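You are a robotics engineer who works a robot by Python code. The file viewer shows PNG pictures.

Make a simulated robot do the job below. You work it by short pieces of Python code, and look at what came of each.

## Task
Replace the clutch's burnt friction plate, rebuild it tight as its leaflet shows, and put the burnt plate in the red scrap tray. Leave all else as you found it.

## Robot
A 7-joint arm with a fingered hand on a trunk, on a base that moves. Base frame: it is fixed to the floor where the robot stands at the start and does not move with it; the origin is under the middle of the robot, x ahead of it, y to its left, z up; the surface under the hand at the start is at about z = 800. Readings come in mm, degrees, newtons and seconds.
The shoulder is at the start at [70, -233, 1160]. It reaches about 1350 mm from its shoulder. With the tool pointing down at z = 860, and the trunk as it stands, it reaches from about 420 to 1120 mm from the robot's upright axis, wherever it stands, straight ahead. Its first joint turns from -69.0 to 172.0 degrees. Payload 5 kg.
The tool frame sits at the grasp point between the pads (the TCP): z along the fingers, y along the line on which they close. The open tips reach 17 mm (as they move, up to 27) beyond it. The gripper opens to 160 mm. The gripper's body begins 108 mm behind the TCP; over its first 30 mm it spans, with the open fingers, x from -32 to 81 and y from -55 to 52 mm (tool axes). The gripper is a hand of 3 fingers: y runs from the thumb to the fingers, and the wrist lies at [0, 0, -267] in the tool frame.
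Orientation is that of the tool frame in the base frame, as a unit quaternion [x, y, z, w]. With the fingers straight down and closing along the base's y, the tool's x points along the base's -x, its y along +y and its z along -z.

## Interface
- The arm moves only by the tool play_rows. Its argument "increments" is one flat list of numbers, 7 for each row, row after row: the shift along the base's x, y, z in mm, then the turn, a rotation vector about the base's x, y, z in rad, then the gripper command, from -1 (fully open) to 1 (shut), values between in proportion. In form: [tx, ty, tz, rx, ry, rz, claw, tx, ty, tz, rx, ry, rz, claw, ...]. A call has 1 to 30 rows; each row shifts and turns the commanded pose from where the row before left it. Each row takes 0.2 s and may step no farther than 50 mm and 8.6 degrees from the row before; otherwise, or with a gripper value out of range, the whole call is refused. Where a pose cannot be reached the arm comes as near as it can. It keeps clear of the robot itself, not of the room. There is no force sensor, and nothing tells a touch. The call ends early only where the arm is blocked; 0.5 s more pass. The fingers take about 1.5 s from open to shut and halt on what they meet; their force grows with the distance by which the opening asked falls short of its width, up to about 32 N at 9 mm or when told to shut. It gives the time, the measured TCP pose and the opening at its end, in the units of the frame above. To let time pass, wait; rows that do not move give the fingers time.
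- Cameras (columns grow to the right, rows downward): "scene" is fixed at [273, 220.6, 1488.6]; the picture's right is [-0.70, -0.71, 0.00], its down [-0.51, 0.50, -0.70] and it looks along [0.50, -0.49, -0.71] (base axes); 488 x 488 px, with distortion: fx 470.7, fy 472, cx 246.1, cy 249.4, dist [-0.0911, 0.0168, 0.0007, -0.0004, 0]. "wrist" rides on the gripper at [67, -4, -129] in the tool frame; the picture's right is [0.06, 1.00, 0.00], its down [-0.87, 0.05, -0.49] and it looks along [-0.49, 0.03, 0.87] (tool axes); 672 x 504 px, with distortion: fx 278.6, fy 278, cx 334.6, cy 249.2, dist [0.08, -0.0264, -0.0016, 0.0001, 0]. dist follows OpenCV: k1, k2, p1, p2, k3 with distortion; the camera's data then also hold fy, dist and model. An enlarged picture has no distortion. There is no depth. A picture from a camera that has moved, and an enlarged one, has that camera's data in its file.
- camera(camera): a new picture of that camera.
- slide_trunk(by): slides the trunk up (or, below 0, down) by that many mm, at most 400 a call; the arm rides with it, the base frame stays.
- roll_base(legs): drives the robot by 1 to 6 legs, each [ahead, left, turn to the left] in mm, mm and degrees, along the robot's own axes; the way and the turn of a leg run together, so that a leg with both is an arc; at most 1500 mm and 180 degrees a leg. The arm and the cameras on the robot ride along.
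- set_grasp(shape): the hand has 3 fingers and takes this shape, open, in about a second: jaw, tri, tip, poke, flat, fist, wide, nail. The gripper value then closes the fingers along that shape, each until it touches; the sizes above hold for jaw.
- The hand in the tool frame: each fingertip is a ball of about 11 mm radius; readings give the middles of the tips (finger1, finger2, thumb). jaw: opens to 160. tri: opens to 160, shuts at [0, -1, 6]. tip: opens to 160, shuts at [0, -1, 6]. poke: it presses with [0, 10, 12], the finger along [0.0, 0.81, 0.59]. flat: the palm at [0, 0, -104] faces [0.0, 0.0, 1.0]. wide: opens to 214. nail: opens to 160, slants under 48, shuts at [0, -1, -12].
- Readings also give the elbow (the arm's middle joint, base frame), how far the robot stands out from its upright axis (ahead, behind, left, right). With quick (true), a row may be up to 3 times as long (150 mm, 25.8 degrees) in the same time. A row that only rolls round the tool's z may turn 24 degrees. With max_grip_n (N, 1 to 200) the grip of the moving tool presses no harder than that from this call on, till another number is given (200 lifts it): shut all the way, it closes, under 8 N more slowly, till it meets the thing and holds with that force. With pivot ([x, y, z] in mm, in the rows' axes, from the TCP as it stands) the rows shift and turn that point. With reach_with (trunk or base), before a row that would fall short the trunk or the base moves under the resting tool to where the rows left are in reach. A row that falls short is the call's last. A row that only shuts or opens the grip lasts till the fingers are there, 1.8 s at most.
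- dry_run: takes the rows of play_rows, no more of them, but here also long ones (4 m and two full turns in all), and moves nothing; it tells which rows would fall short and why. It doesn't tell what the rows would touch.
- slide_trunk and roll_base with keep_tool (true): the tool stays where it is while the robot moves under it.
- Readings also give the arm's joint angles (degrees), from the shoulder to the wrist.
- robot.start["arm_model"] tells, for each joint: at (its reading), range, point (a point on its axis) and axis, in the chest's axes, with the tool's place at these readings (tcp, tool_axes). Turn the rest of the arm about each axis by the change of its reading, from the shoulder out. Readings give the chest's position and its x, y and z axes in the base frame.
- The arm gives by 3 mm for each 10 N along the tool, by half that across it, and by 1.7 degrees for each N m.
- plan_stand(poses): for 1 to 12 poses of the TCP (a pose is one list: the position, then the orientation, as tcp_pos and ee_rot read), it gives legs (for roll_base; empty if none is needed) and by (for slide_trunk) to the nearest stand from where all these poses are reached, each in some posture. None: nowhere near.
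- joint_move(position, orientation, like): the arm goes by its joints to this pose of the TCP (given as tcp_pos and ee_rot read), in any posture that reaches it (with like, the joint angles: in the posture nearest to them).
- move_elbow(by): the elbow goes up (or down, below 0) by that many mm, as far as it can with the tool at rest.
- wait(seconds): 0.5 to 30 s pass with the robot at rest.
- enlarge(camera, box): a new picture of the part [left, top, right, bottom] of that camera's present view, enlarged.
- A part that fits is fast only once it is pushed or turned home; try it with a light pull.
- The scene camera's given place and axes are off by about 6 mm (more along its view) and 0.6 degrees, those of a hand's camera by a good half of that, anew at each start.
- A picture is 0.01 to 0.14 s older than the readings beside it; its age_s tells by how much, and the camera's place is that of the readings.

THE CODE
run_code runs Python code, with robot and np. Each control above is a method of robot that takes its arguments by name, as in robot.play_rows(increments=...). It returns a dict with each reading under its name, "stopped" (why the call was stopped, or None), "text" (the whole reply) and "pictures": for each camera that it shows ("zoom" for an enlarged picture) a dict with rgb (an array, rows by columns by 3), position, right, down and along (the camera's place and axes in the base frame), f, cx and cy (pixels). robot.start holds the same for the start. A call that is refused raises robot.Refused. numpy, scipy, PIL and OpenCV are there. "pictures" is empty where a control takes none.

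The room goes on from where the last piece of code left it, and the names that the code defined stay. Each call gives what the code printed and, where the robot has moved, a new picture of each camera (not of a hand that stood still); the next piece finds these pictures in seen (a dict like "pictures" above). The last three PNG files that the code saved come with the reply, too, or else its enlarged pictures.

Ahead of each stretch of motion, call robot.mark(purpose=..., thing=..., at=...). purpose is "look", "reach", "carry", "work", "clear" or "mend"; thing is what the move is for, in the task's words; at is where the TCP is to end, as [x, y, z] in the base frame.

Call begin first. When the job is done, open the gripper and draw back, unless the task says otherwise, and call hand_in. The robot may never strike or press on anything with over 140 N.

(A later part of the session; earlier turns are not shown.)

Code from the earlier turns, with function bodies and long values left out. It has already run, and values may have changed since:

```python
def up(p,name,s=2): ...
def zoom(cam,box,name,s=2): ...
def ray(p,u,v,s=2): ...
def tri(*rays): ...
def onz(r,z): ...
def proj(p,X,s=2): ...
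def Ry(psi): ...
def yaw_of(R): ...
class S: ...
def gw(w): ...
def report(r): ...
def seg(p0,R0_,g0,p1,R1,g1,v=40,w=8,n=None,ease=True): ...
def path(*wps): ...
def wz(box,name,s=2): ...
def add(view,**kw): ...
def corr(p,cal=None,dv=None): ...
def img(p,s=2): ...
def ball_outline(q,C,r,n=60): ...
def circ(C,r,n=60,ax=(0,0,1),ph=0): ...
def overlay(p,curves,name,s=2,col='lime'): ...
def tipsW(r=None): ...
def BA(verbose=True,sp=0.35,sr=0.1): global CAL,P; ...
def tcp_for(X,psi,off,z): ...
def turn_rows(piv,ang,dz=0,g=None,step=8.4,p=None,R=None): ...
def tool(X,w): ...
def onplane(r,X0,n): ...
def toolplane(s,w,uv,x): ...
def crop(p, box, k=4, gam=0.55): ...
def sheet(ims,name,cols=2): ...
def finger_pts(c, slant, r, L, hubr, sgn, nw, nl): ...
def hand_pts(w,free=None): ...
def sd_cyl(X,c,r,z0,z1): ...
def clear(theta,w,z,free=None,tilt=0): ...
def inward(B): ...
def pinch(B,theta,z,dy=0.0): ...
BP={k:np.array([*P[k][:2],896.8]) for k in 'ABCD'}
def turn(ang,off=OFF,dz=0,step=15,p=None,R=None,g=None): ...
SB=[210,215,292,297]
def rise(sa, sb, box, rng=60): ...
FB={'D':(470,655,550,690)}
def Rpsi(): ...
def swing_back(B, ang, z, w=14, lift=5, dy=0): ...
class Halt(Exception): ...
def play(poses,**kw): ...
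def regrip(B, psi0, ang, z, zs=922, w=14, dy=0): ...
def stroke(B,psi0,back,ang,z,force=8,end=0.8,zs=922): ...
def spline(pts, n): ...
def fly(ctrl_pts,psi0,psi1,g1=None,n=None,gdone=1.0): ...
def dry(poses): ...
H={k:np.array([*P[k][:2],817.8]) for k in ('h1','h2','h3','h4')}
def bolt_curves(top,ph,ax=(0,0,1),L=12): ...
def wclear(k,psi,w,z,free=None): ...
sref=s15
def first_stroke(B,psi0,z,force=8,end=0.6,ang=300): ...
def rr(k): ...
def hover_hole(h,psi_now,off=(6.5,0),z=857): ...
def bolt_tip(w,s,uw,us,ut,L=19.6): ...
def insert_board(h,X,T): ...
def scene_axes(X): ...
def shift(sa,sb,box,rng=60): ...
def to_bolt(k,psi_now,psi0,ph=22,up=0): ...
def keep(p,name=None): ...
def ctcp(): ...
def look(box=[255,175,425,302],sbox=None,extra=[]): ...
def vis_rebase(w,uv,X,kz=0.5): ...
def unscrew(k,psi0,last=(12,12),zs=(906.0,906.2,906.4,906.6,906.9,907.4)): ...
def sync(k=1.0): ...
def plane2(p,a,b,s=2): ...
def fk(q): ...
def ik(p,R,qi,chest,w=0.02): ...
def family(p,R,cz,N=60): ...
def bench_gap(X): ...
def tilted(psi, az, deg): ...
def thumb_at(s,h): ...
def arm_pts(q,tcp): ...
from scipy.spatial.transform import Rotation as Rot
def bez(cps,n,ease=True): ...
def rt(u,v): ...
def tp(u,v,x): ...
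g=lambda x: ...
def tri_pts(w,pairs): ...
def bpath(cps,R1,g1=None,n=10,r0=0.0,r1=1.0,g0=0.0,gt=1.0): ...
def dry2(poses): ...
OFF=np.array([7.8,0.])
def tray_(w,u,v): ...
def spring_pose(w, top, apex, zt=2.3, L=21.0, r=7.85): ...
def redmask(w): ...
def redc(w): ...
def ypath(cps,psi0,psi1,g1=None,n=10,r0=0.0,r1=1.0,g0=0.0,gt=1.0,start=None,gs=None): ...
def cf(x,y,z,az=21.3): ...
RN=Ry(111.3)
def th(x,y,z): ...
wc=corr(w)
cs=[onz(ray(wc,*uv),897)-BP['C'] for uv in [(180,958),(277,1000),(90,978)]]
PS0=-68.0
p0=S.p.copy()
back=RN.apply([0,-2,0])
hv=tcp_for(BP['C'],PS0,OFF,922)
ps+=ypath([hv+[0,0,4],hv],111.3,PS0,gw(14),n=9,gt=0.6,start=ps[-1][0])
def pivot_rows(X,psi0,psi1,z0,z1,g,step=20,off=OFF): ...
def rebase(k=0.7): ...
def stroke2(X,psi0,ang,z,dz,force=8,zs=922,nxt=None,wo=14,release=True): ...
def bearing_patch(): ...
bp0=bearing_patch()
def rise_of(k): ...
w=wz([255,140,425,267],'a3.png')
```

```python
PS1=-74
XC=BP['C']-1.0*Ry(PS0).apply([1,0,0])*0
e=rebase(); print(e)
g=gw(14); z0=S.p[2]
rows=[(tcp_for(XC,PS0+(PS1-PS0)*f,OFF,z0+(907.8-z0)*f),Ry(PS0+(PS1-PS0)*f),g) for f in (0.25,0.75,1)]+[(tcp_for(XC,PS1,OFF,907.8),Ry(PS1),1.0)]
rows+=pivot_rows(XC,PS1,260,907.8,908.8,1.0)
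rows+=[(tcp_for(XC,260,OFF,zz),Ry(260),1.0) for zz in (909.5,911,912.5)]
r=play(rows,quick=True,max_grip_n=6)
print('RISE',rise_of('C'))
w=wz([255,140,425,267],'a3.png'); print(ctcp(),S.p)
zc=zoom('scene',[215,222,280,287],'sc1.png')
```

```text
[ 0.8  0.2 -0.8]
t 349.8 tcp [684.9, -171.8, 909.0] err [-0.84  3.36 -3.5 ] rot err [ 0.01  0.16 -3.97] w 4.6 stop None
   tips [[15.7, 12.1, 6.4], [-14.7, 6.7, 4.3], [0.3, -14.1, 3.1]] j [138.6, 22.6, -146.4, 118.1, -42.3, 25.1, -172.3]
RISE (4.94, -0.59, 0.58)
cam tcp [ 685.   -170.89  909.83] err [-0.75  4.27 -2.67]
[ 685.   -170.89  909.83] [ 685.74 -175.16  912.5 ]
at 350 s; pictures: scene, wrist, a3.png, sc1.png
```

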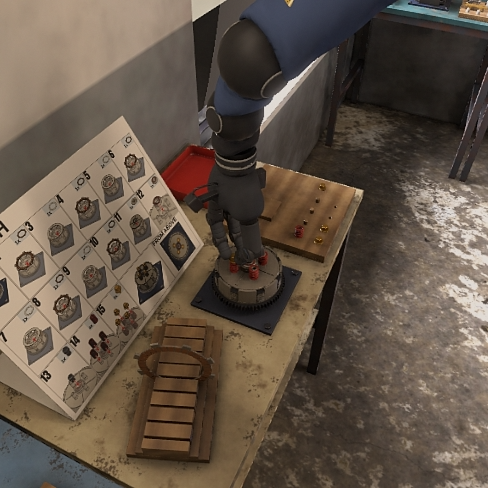

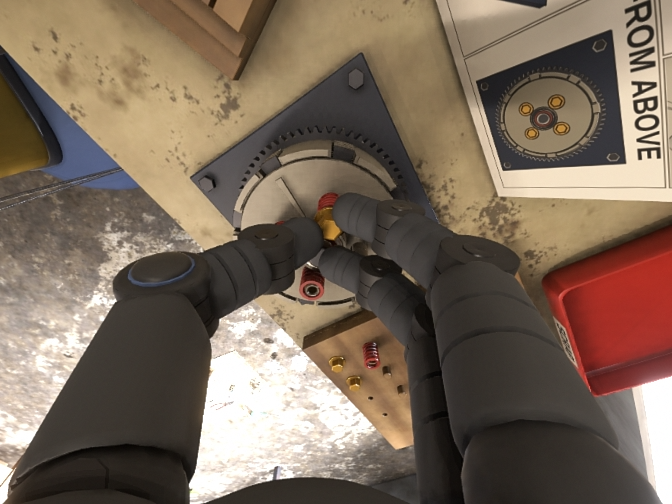

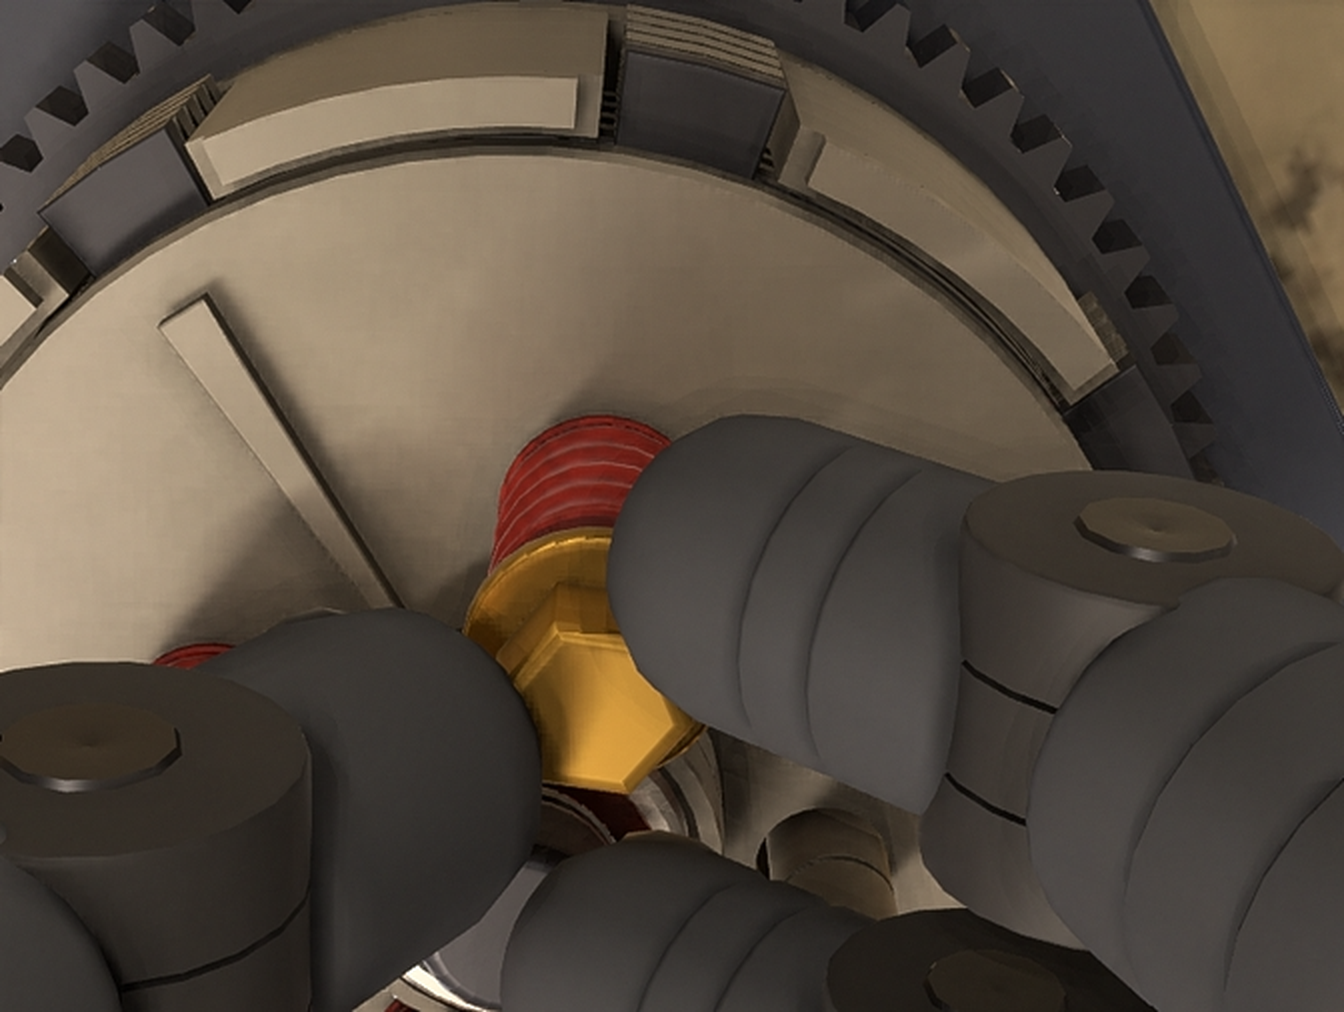

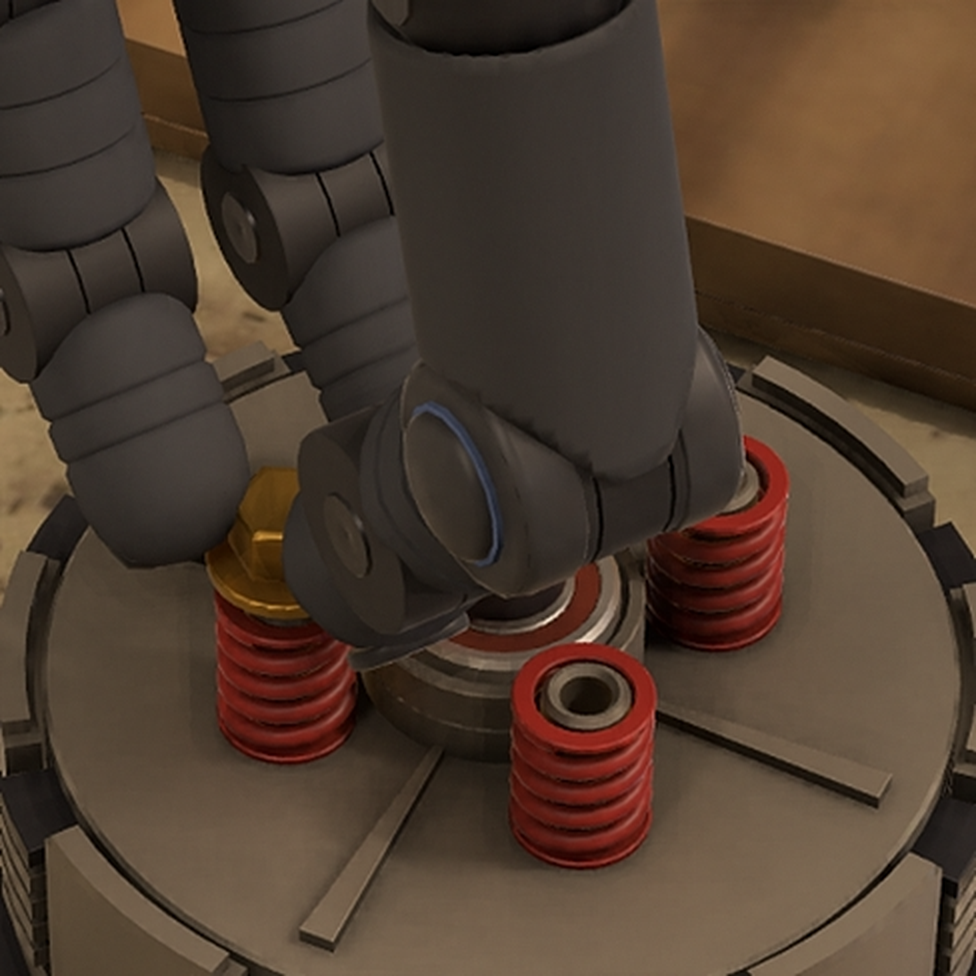

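```python
print(S.last['text'][:900])
def intool(w,uv,zt):
    wc=corr(w); o,d=ray(wc,*uv); o=w['Rt'].inv().apply(o-w['tcp']); d=w['Rt'].inv().apply(d); return o+d*(zt-o[2])/d[2]
print(intool(w,(603,712),8.0), w['Rt'].inv().apply(BP['C']+[0,0,5]-w['tcp']))
wc=corr(w); print(onz(ray(wc,603,712),901.8)-BP['C'], yaw_of(w['Rt']))
cs=[onz(ray(wc,*uv),901.8)-onz(ray(wc,603,712),901.8) for uv in [(562,635),(625,790),(692,722)]]
print([ (round(np.degrees(np.arctan2(c[1],c[0]))%60,1),round(np.hypot(c[0],c[1]),1)) for c in cs])
overlay(w,[circ(np.r_[BP['C'][:2],901.8],6.9,6,ph=22),circ(np.r_[BP['C'][:2],893.8],9.4),circ(np.r_[BP['C'][:2],866],8.1),circ(np.r_[BP['A'][:2],866],5.4)],'a3.png')
```

```text
time_s: 349.8
tcp_pos: [684.9, -171.8, 909.0]
ee_rot: [0.788, 0.616, -0.001, -0.001]
width: 4.6
shape: tip
fingertips: [[15.7, 12.1, 6.4], [-14.7, 6.7, 4.3], [0.3, -14.1, 3.1]]
joint angles: [138.6, 22.6, -146.4, 118.1, -42.3, 25.1, -172.3]
elbow: [443.4, -427.0, 1532.0]
out of reach, approached as far as the arm can: row 22 (row 22: joint 3, 7 at its end (1 is at the shoulder); short by 2.0 mm and 4.0 degrees)
joints allow a turn about the tool's z of: [350.0, 0.0]
trunk travel left (down, up): [-550.0, 390.0]
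robot x, y, heading: [-2.2, 3.7, 0.2]
stands out: [753.0, 280.0, 280.0, 527.0]
chest position: [4.9, -4.2, 1159.7]
chest axes: [[1.0, 0.0025, -0.0041], [-0.0025, 1.0, 0.0029], [0.0041, -0.0029, 1.0]]
[4.08 1.94 8.  ] [3.84 1.22 8.03]
[0.76 0.05 5.  ] -103.93205787330203
[(np.float64(44.8), np.float64(6.2)), (np.float64(33.4), np.float64(6.1)), (np.float64(42.4), np.float64(6.1))]
at 350 s; pictures: a3.png
```

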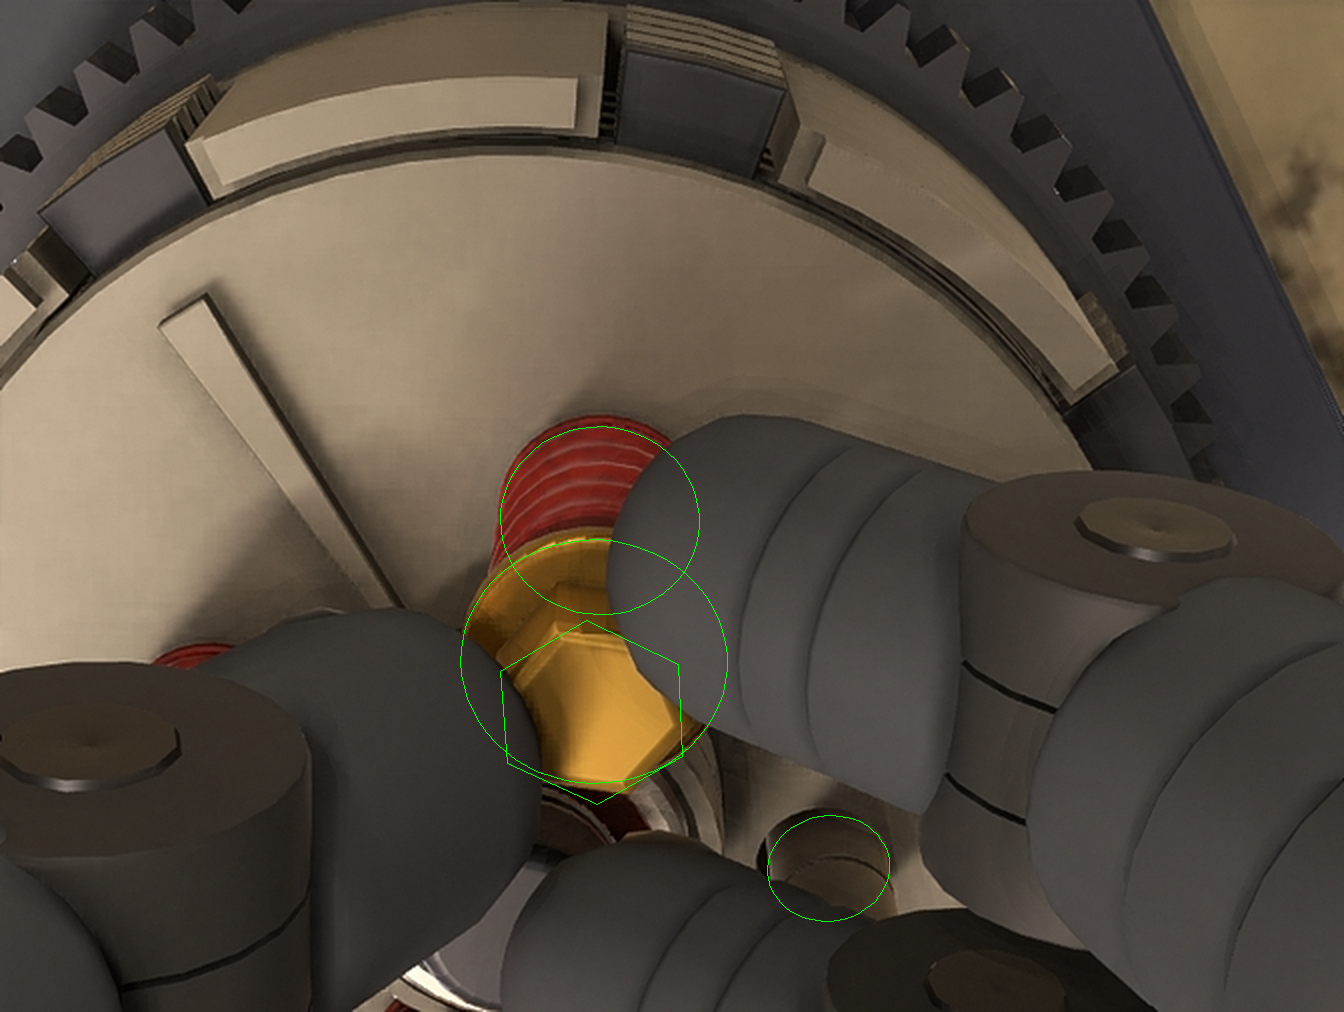

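```python
S.p=w['tcp'].copy(); S.R=Ry(256.0); g=gw(14)
p0=S.p.copy()
rows=[(p0,S.R,g),(p0+[0,0,6],S.R,g),(p0+[0,-1,13],Ry(252),g)]
rows+=pivot_rows(BP['C'],252,10.6,923,922,g,step=23.5)
r=play(rows,quick=True)
print('RISE',rise_of('C'))
w=wz([255,140,425,267],'a3.png'); print(ctcp(),S.p)
overlay(w,[circ(np.r_[BP['C'][:2],901.8],6.9,6,ph=40),circ(np.r_[BP['C'][:2],893.8],9.4)]+[circ(np.r_[BP[k][:2],887],4.9) for k in 'ABD'],'a3.png')
zc=zoom('scene',[222,232,274,284],'sc1.png')
```

```text
t 354.0 tcp [693.0, -168.7, 920.0] err [-1.76 -2.65 -2.  ] rot err [ 0.24 -0.09 -0.27] w 13.1 stop None
   tips [[15.0, 17.7, 6.9], [-15.0, 17.2, 5.6], [0.0, -18.9, 4.7]] j [120.7, 35.9, -116.5, 115.0, -72.6, 18.7, 66.0]
RISE (3.33, 0.59, -0.01)
cam tcp [ 694.6  -168.67  920.93] err [-0.17 -2.63 -1.07]
[ 694.6  -168.67  920.93] [ 694.76 -166.05  922.  ]
at 354 s; pictures: scene, wrist, a3.png, sc1.png
```

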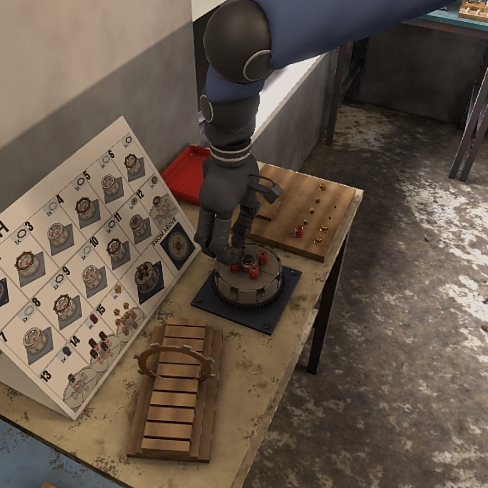

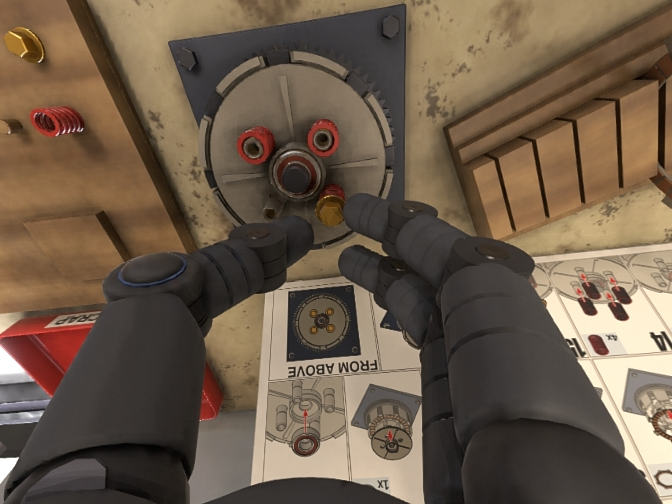

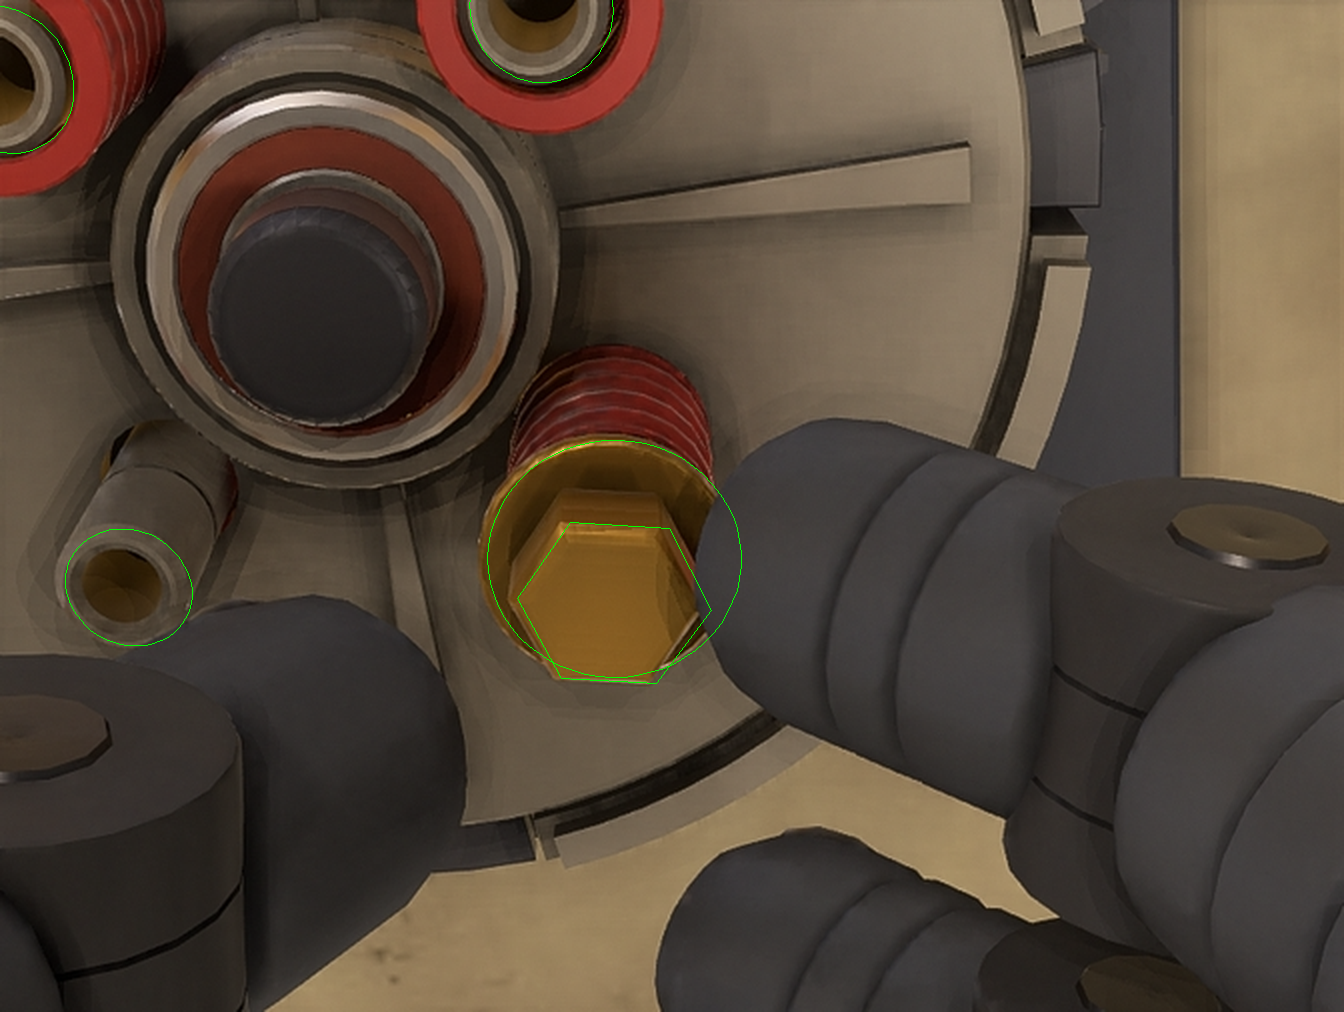

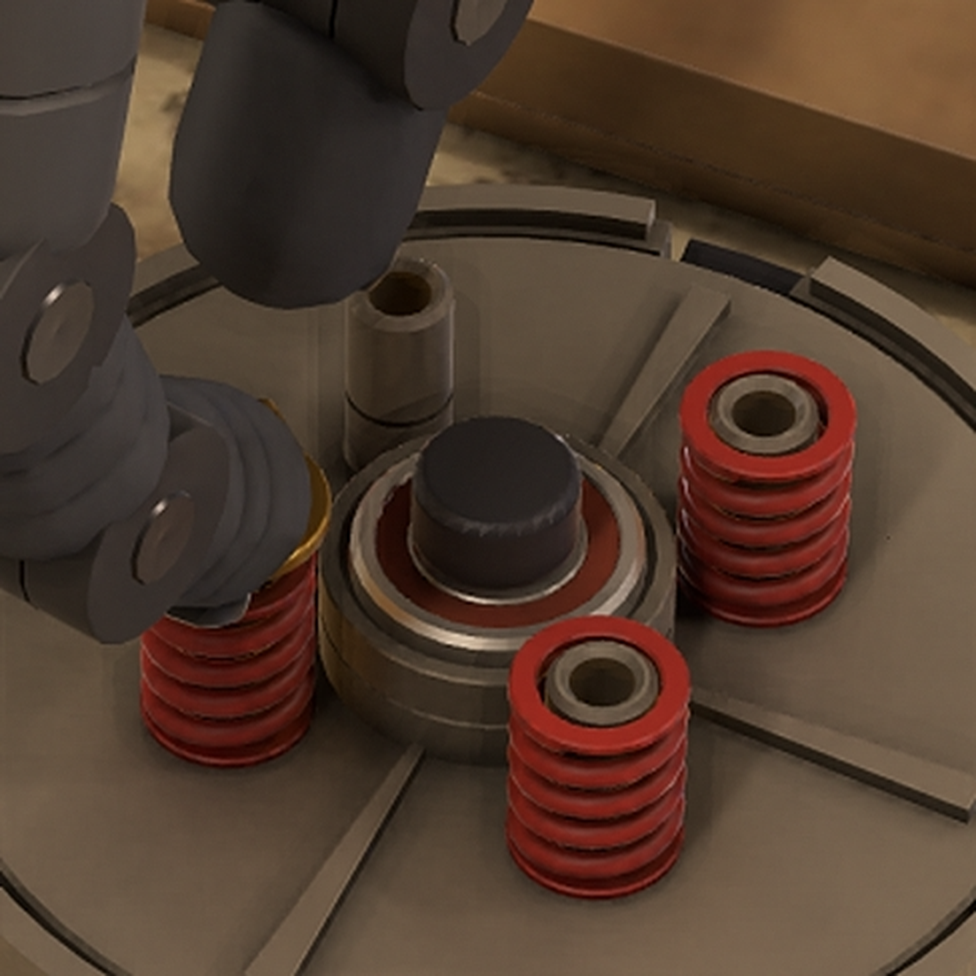

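```python
e=rebase(0.9); print(e)
XC=BP['C']+np.array([0.1,-0.4,0]); z0=S.p[2]; R0=Ry(10.6)
robot.mark(purpose='work',thing='clutch bolt',at=[float(x) for x in np.round(tcp_for(XC,70.6,OFF,913),1)])
rows=[(tcp_for(XC,10.6,OFF,z0+(908-z0)*f),R0,g) for f in (0.25,0.75,1)]+[(tcp_for(XC,10.6,OFF,908),R0,1.0)]
rows+=pivot_rows(XC,10.6,70.6,908,908.5,1.0,step=15)
rows+=[(tcp_for(XC,70.6,OFF,zz),Ry(70.6),1.0) for zz in (909.5,911,912.5)]
r=play(rows,quick=True,max_grip_n=6)
w=wz([255,140,425,267],'a3.png'); print(ctcp(),S.p)
zc=zoom('scene',[215,222,280,287],'sc1.png')
```

```text
[-0.2 -2.6 -1.1]
t 357.4 tcp [687.8, -160.7, 913.2] err [-0.59 -0.53  0.7 ] rot err [ 0.11  0.4  -0.12] w 2.7 stop None
   tips [[14.7, 11.6, 6.2], [-14.1, 9.7, 5.1], [-0.7, -13.7, 4.6]] j [123.2, 33.9, -121.2, 115.7, -68.1, 19.7, -2.8]
cam tcp [ 688.67 -160.75  912.16] err [ 0.28 -0.58 -0.34]
[ 688.67 -160.75  912.16] [ 688.39 -160.17  912.5 ]
at 357 s; pictures: scene, wrist, a3.png, sc1.png
```

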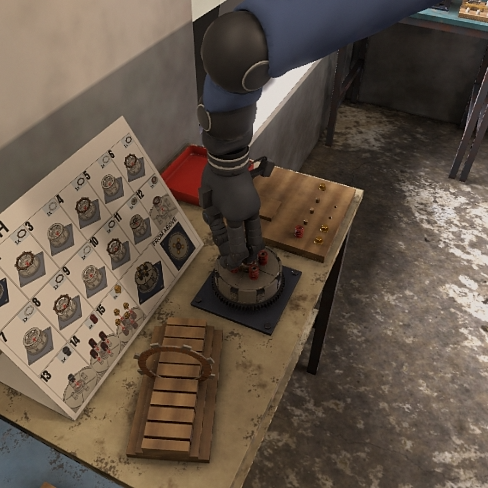

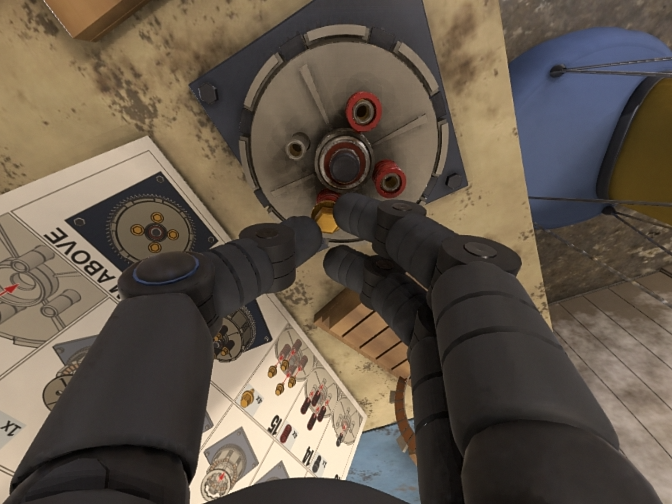

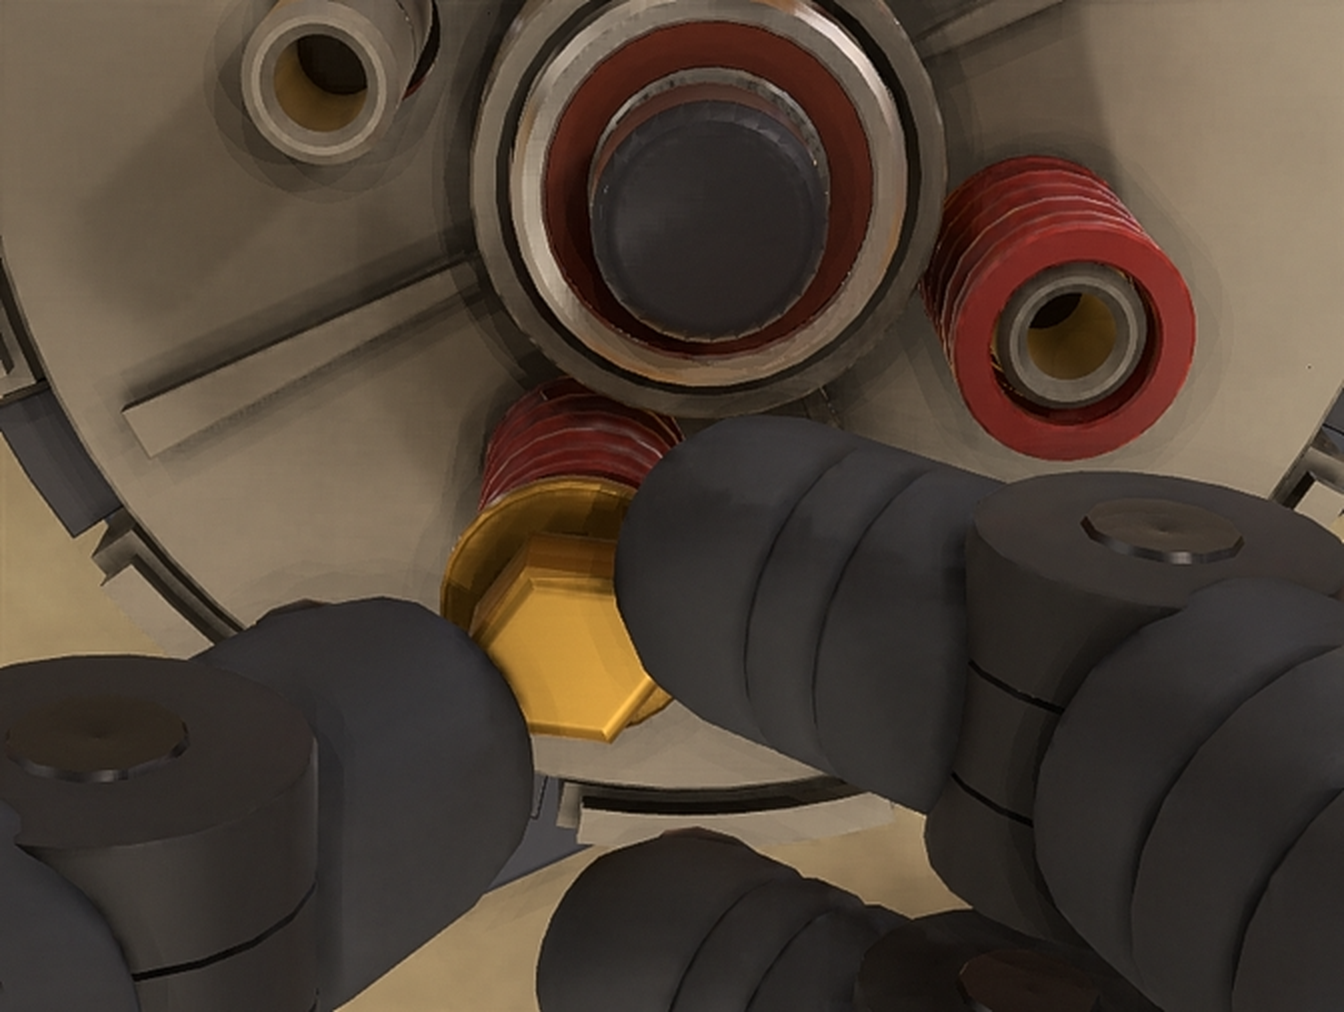

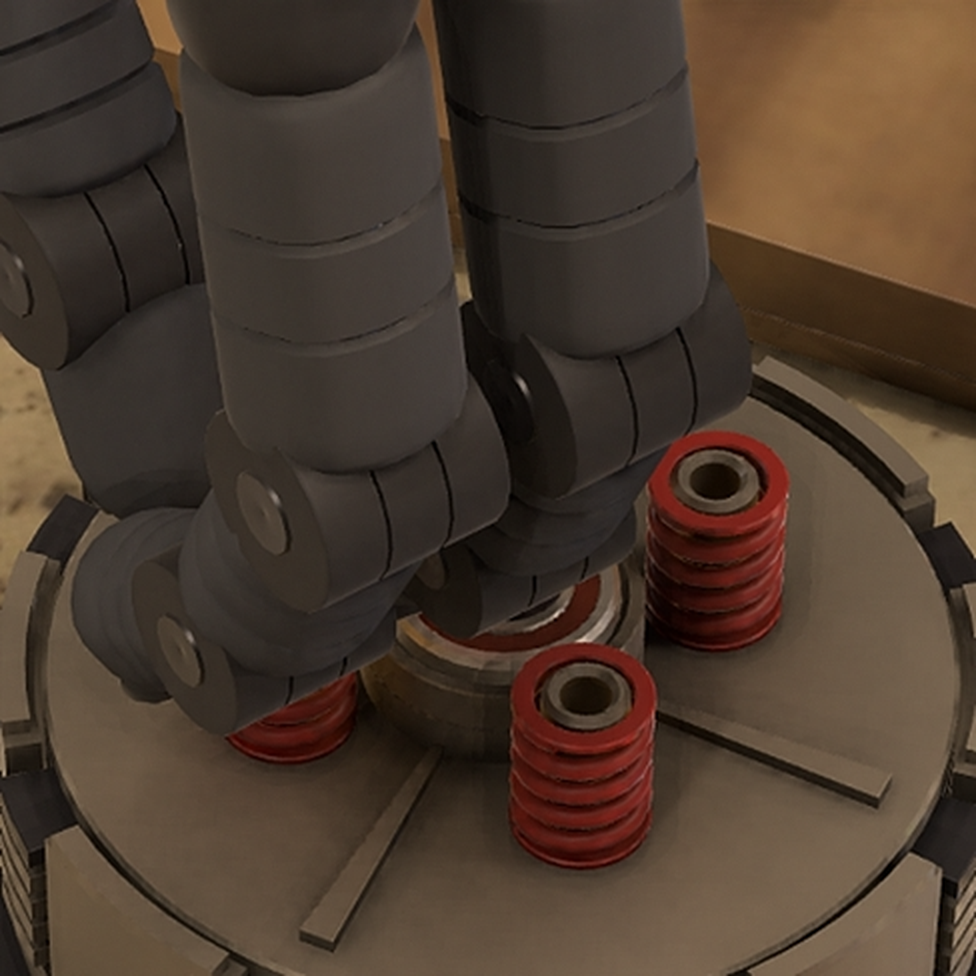

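```python
wc=corr(w)
for zz in (902,904,906,908): print(zz,np.round(onz(ray(wc,568,660),zz)-BP['C'],1)[:2])
print('A',onz(ray(wc,320,78),887)-BP['A'],'D',onz(ray(wc,1072,338),887)-BP['D'])
overlay(w,[circ(np.r_[BP['C'][:2],906],6.9,6,ph=40),circ(np.r_[BP['C'][:2],898],9.4)]+[circ(np.r_[BP[k][:2],887],4.9) for k in 'ABD'],'a3.png')
```

```text
902 [ 1. -0.]
904 [ 0.9 -1. ]
906 [ 0.7 -1.9]
908 [ 0.6 -2.8]
A [-0.27 -0.83 -9.8 ] D [-0.09 -0.29 -9.8 ]
at 357 s; pictures: a3.png
```

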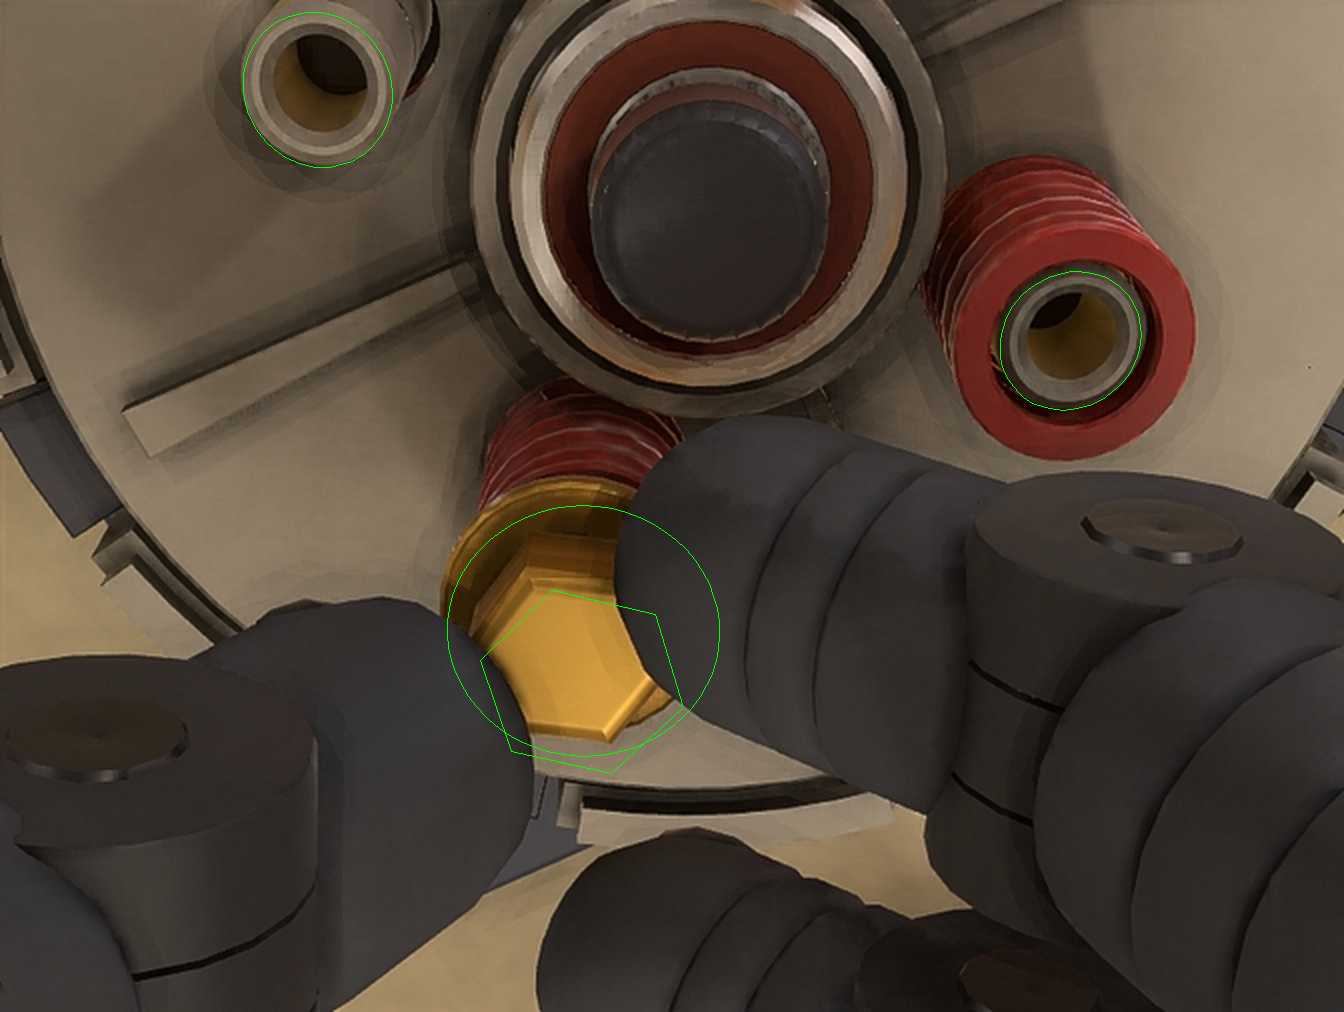

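```python
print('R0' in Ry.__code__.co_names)
R0=Rot.from_quat([0,1,0,0]); print(yaw_of(S.R),yaw_of(Ry(10)))
robot.mark(purpose='carry',thing='clutch bolt',at=[float(x) for x in np.round(tcp_for(H['h3'],-60,OFF,839),1)])
p0=S.p.copy()
r=play([(p0+[0,0,dz],S.R,1.0) for dz in (1.5,3)])
w=wz([255,140,425,267],'a3.png'); print(ctcp(),S.p)
```

```text
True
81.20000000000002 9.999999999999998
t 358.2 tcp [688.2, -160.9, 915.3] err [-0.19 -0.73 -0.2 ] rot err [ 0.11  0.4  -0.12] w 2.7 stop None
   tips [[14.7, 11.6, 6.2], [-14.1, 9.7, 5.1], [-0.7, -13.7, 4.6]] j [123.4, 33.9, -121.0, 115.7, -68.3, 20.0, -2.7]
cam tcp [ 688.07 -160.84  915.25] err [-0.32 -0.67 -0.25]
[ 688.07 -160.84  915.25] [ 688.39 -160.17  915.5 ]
at 358 s; pictures: scene, wrist, a3.png
```

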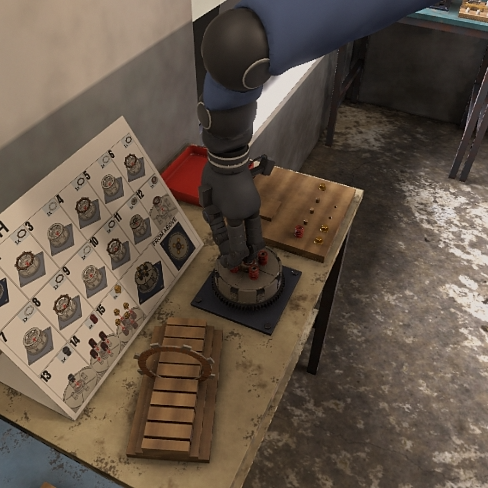

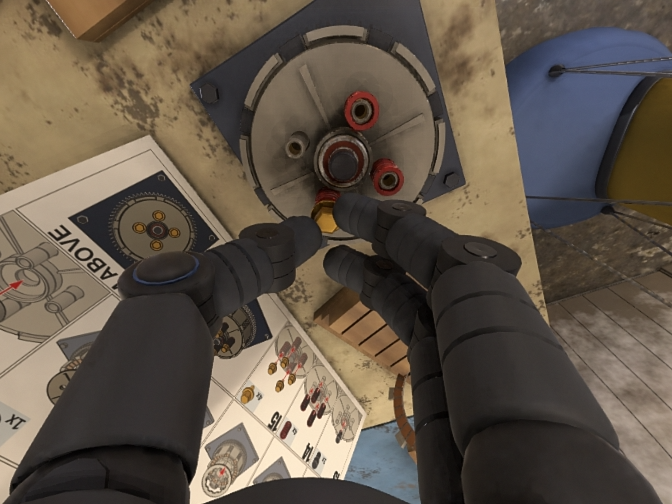

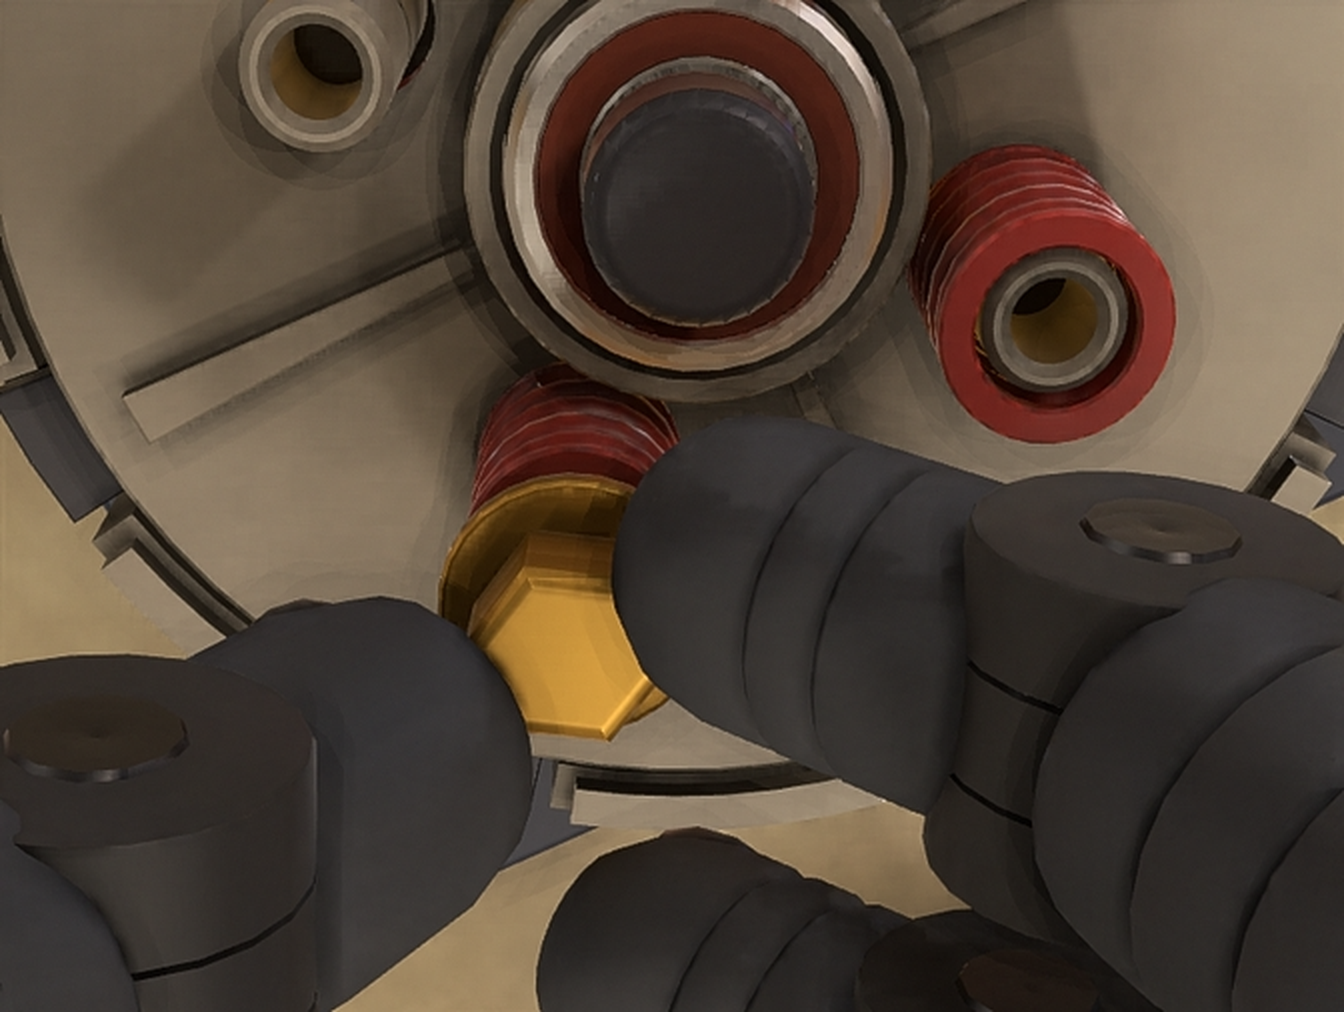

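```python
Tb=intool(w,(567,659),6.5); print(Tb)
PSB=-60
goal=H['h3']+[0,0,3.0]-Ry(PSB).apply(Tb+[0,0,20.6]); print(goal)
p0=S.p.copy()
rows=[(p0+[0,0,dz],S.R,1.0) for dz in (4,11)]
rows+=ypath([p0+[0,-20,30],p0+[0,-150,30],goal+[0,20,60],goal],81.2,PSB,n=11,r0=0.05,r1=0.85,start=rows[-1][0])
print([np.round(p[0]) for p in rows])
r=play(rows,quick=True)
w=wz([255,140,425,267],'a3.png'); print(ctcp(),S.p)
zc=zoom('scene',[306,195,346,235],'sc1.png')
```

```text
[ 8.52 -0.64  6.5 ]
[ 688.28 -455.65  847.9 ]
[array([ 688., -160.,  920.]), array([ 688., -160.,  926.]), array([ 688., -166.,  930.]), array([ 688., -180.,  934.]), array([ 688., -204.,  937.]), array([ 688., -241.,  937.]), array([ 688., -285.,  933.]), array([ 688., -332.,  924.]), array([ 688., -377.,  910.]), array([ 688., -412.,  893.]), array([ 688., -437.,  876.]), array([ 688., -450.,  860.]), array([ 688., -456.,  848.])]
t 361.4 tcp [685.5, -456.4, 848.8] err [-2.78 -0.75  0.9 ] rot err [-0.06 -0.1   0.16] w 3.1 stop None
   tips [[14.7, 11.6, 6.2], [-15.2, 8.4, 5.0], [-0.4, -14.9, 5.1]] j [123.0, 59.2, -129.0, 110.8, -75.1, 11.2, 107.5]
cam tcp [ 685.39 -455.04  848.94] err [-2.9   0.61  1.04]
[ 685.39 -455.04  848.94] [ 688.28 -455.65  847.9 ]
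at 361 s; pictures: scene, wrist, a3.png, sc1.png
```

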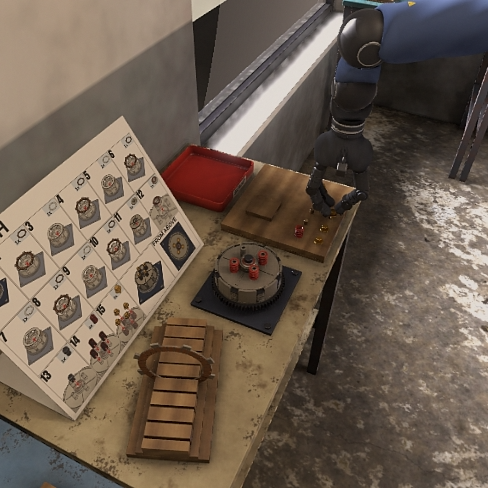

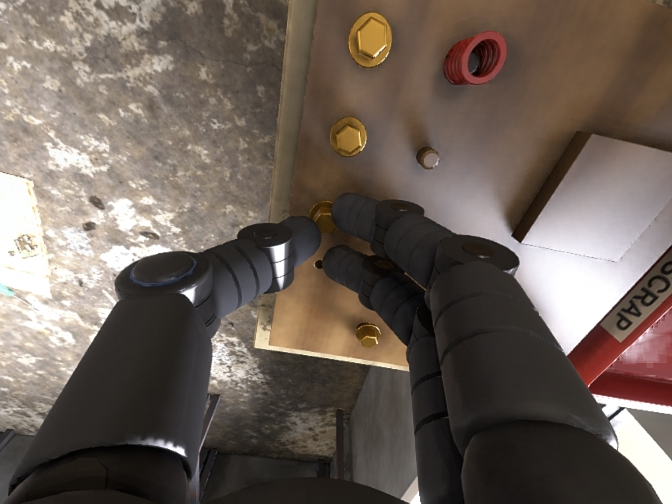

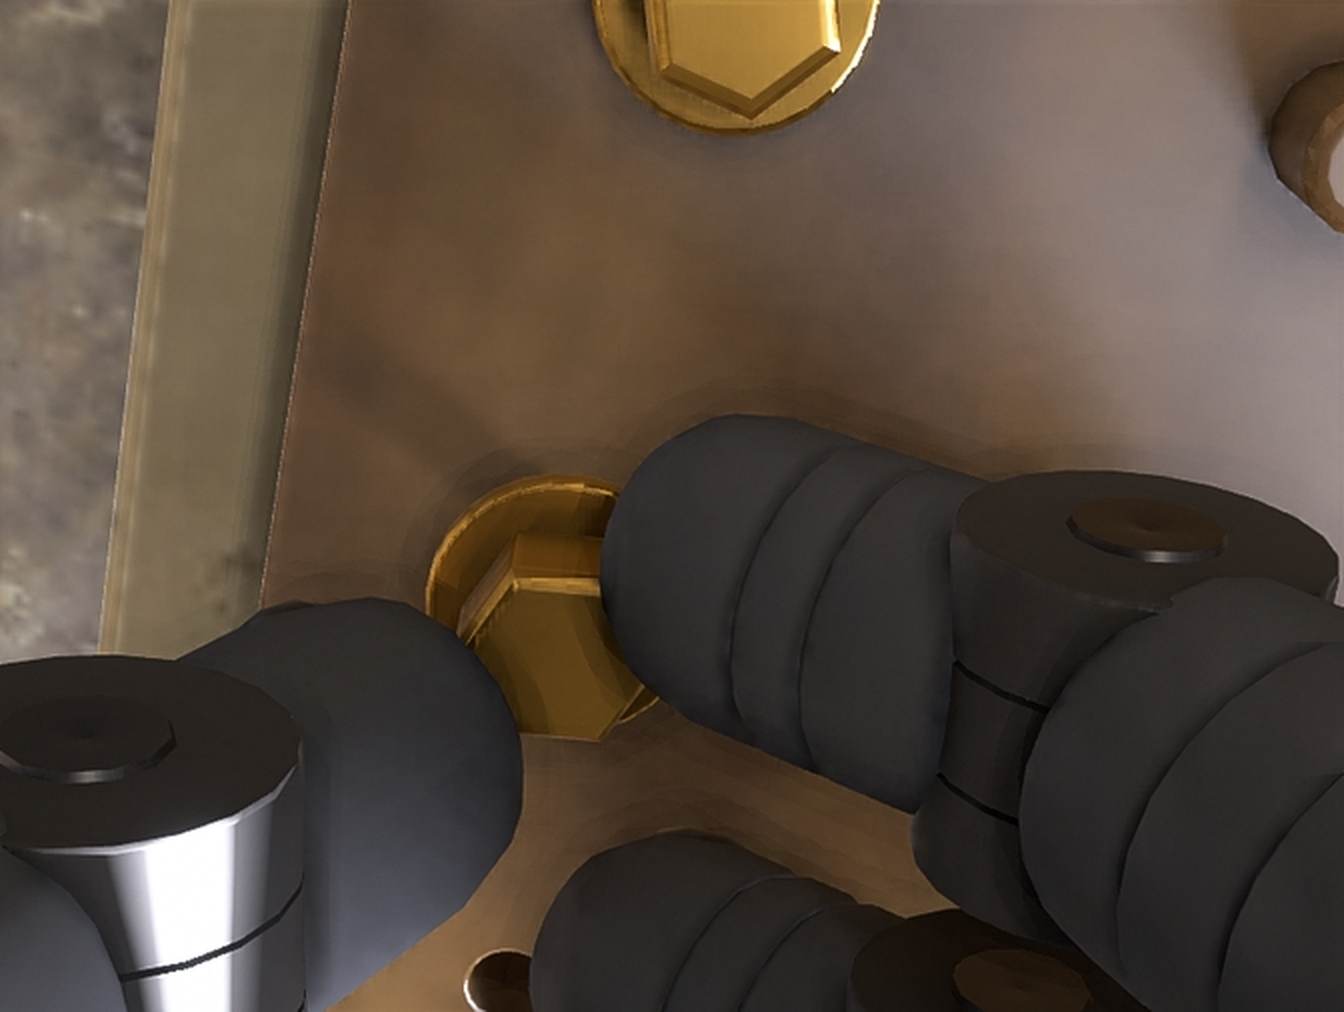

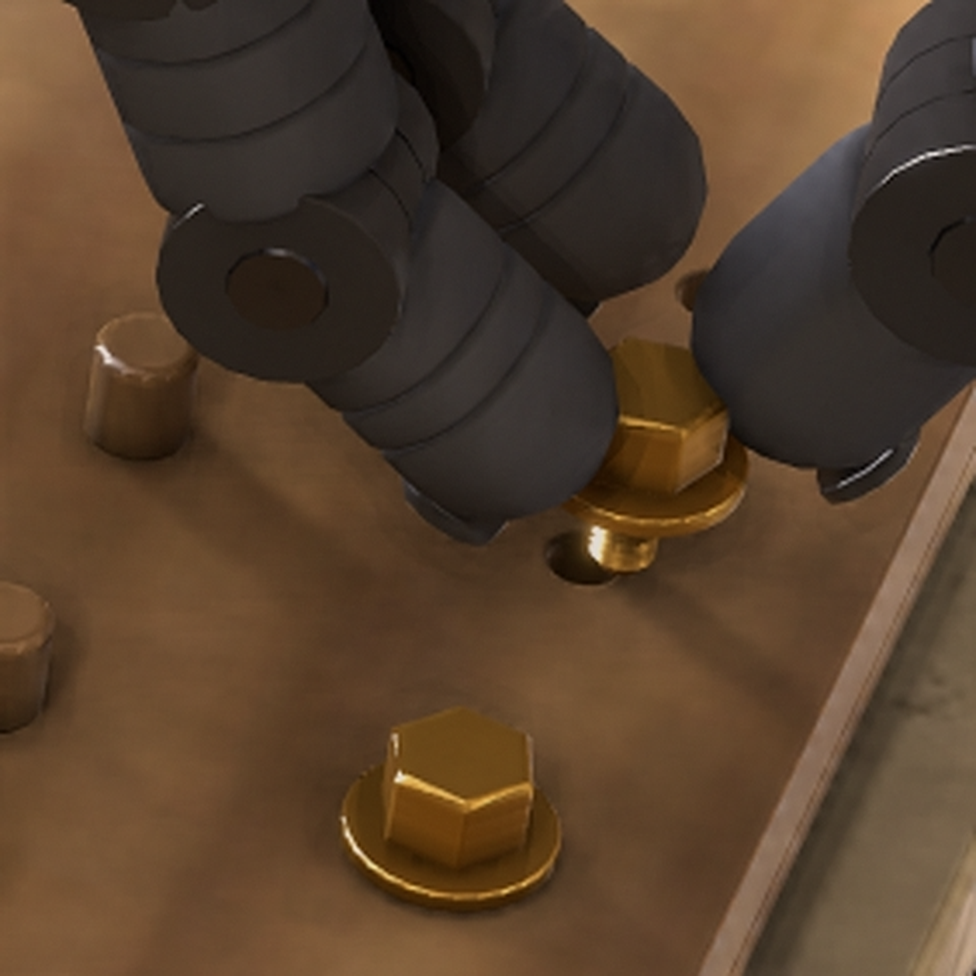

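```python
def sray(zc,uv,ref_uv,ref_X):
    o,d=ray(zc,*uv); o2,d2=ray(zc,*ref_uv)
    v=np.array(ref_X)-o2; off=v-(v@d2)*d2
    return o+off,d
def wray(w,uv,ref=None):
    wc=corr(w); o,d=ray(wc,*uv)
    if ref is not None:
        offs=[np.array(X)-onz(ray(wc,*u),X[2]) for u,X in ref]; o=o+np.mean(offs,axis=0); print('wrist residual',np.round(offs,1).tolist())
    return o,d
def on_sphere(r,C,L,ax=np.array([0,0,-1.])):
    o,d=r; b=(C-o)@d; disc=b*b-(np.linalg.norm(C-o)**2-L*L); s=np.sqrt(max(disc,0))
    c=[o+(b-s)*d,o+(b+s)*d]; return max(c,key=lambda X:(X-C)@ax)
wr=wray(w,(556,658),[((510,983),H['h4'])])
Hd,res=tri(wr,sray(zc,(658,385),(587,557),H['h3'])); print('head',Hd-H['h3'],res, w['Rt'].inv().apply(Hd-w['tcp']))
Hd2=onz(wr,w['tcp'][2]-6.5); print('head by z',Hd2-H['h3'])
for hd in (Hd,Hd2):
    print('tip',on_sphere(sray(zc,(620,550),(587,557),H['h3']),hd,20.6)-H['h3'])
```

```text
wrist residual [[-0.5, -0.4, 0.0]]
head [-3.34 -1.39 21.43] [0.01, 0.01] [ 7.05 -2.01  9.68]
head by z [-4.03 -0.1  24.64]
tip [-2.02 -1.99  0.88]
tip [-3.98  1.17  4.07]
at 361 s; pictures: none, as the robot has not moved
```

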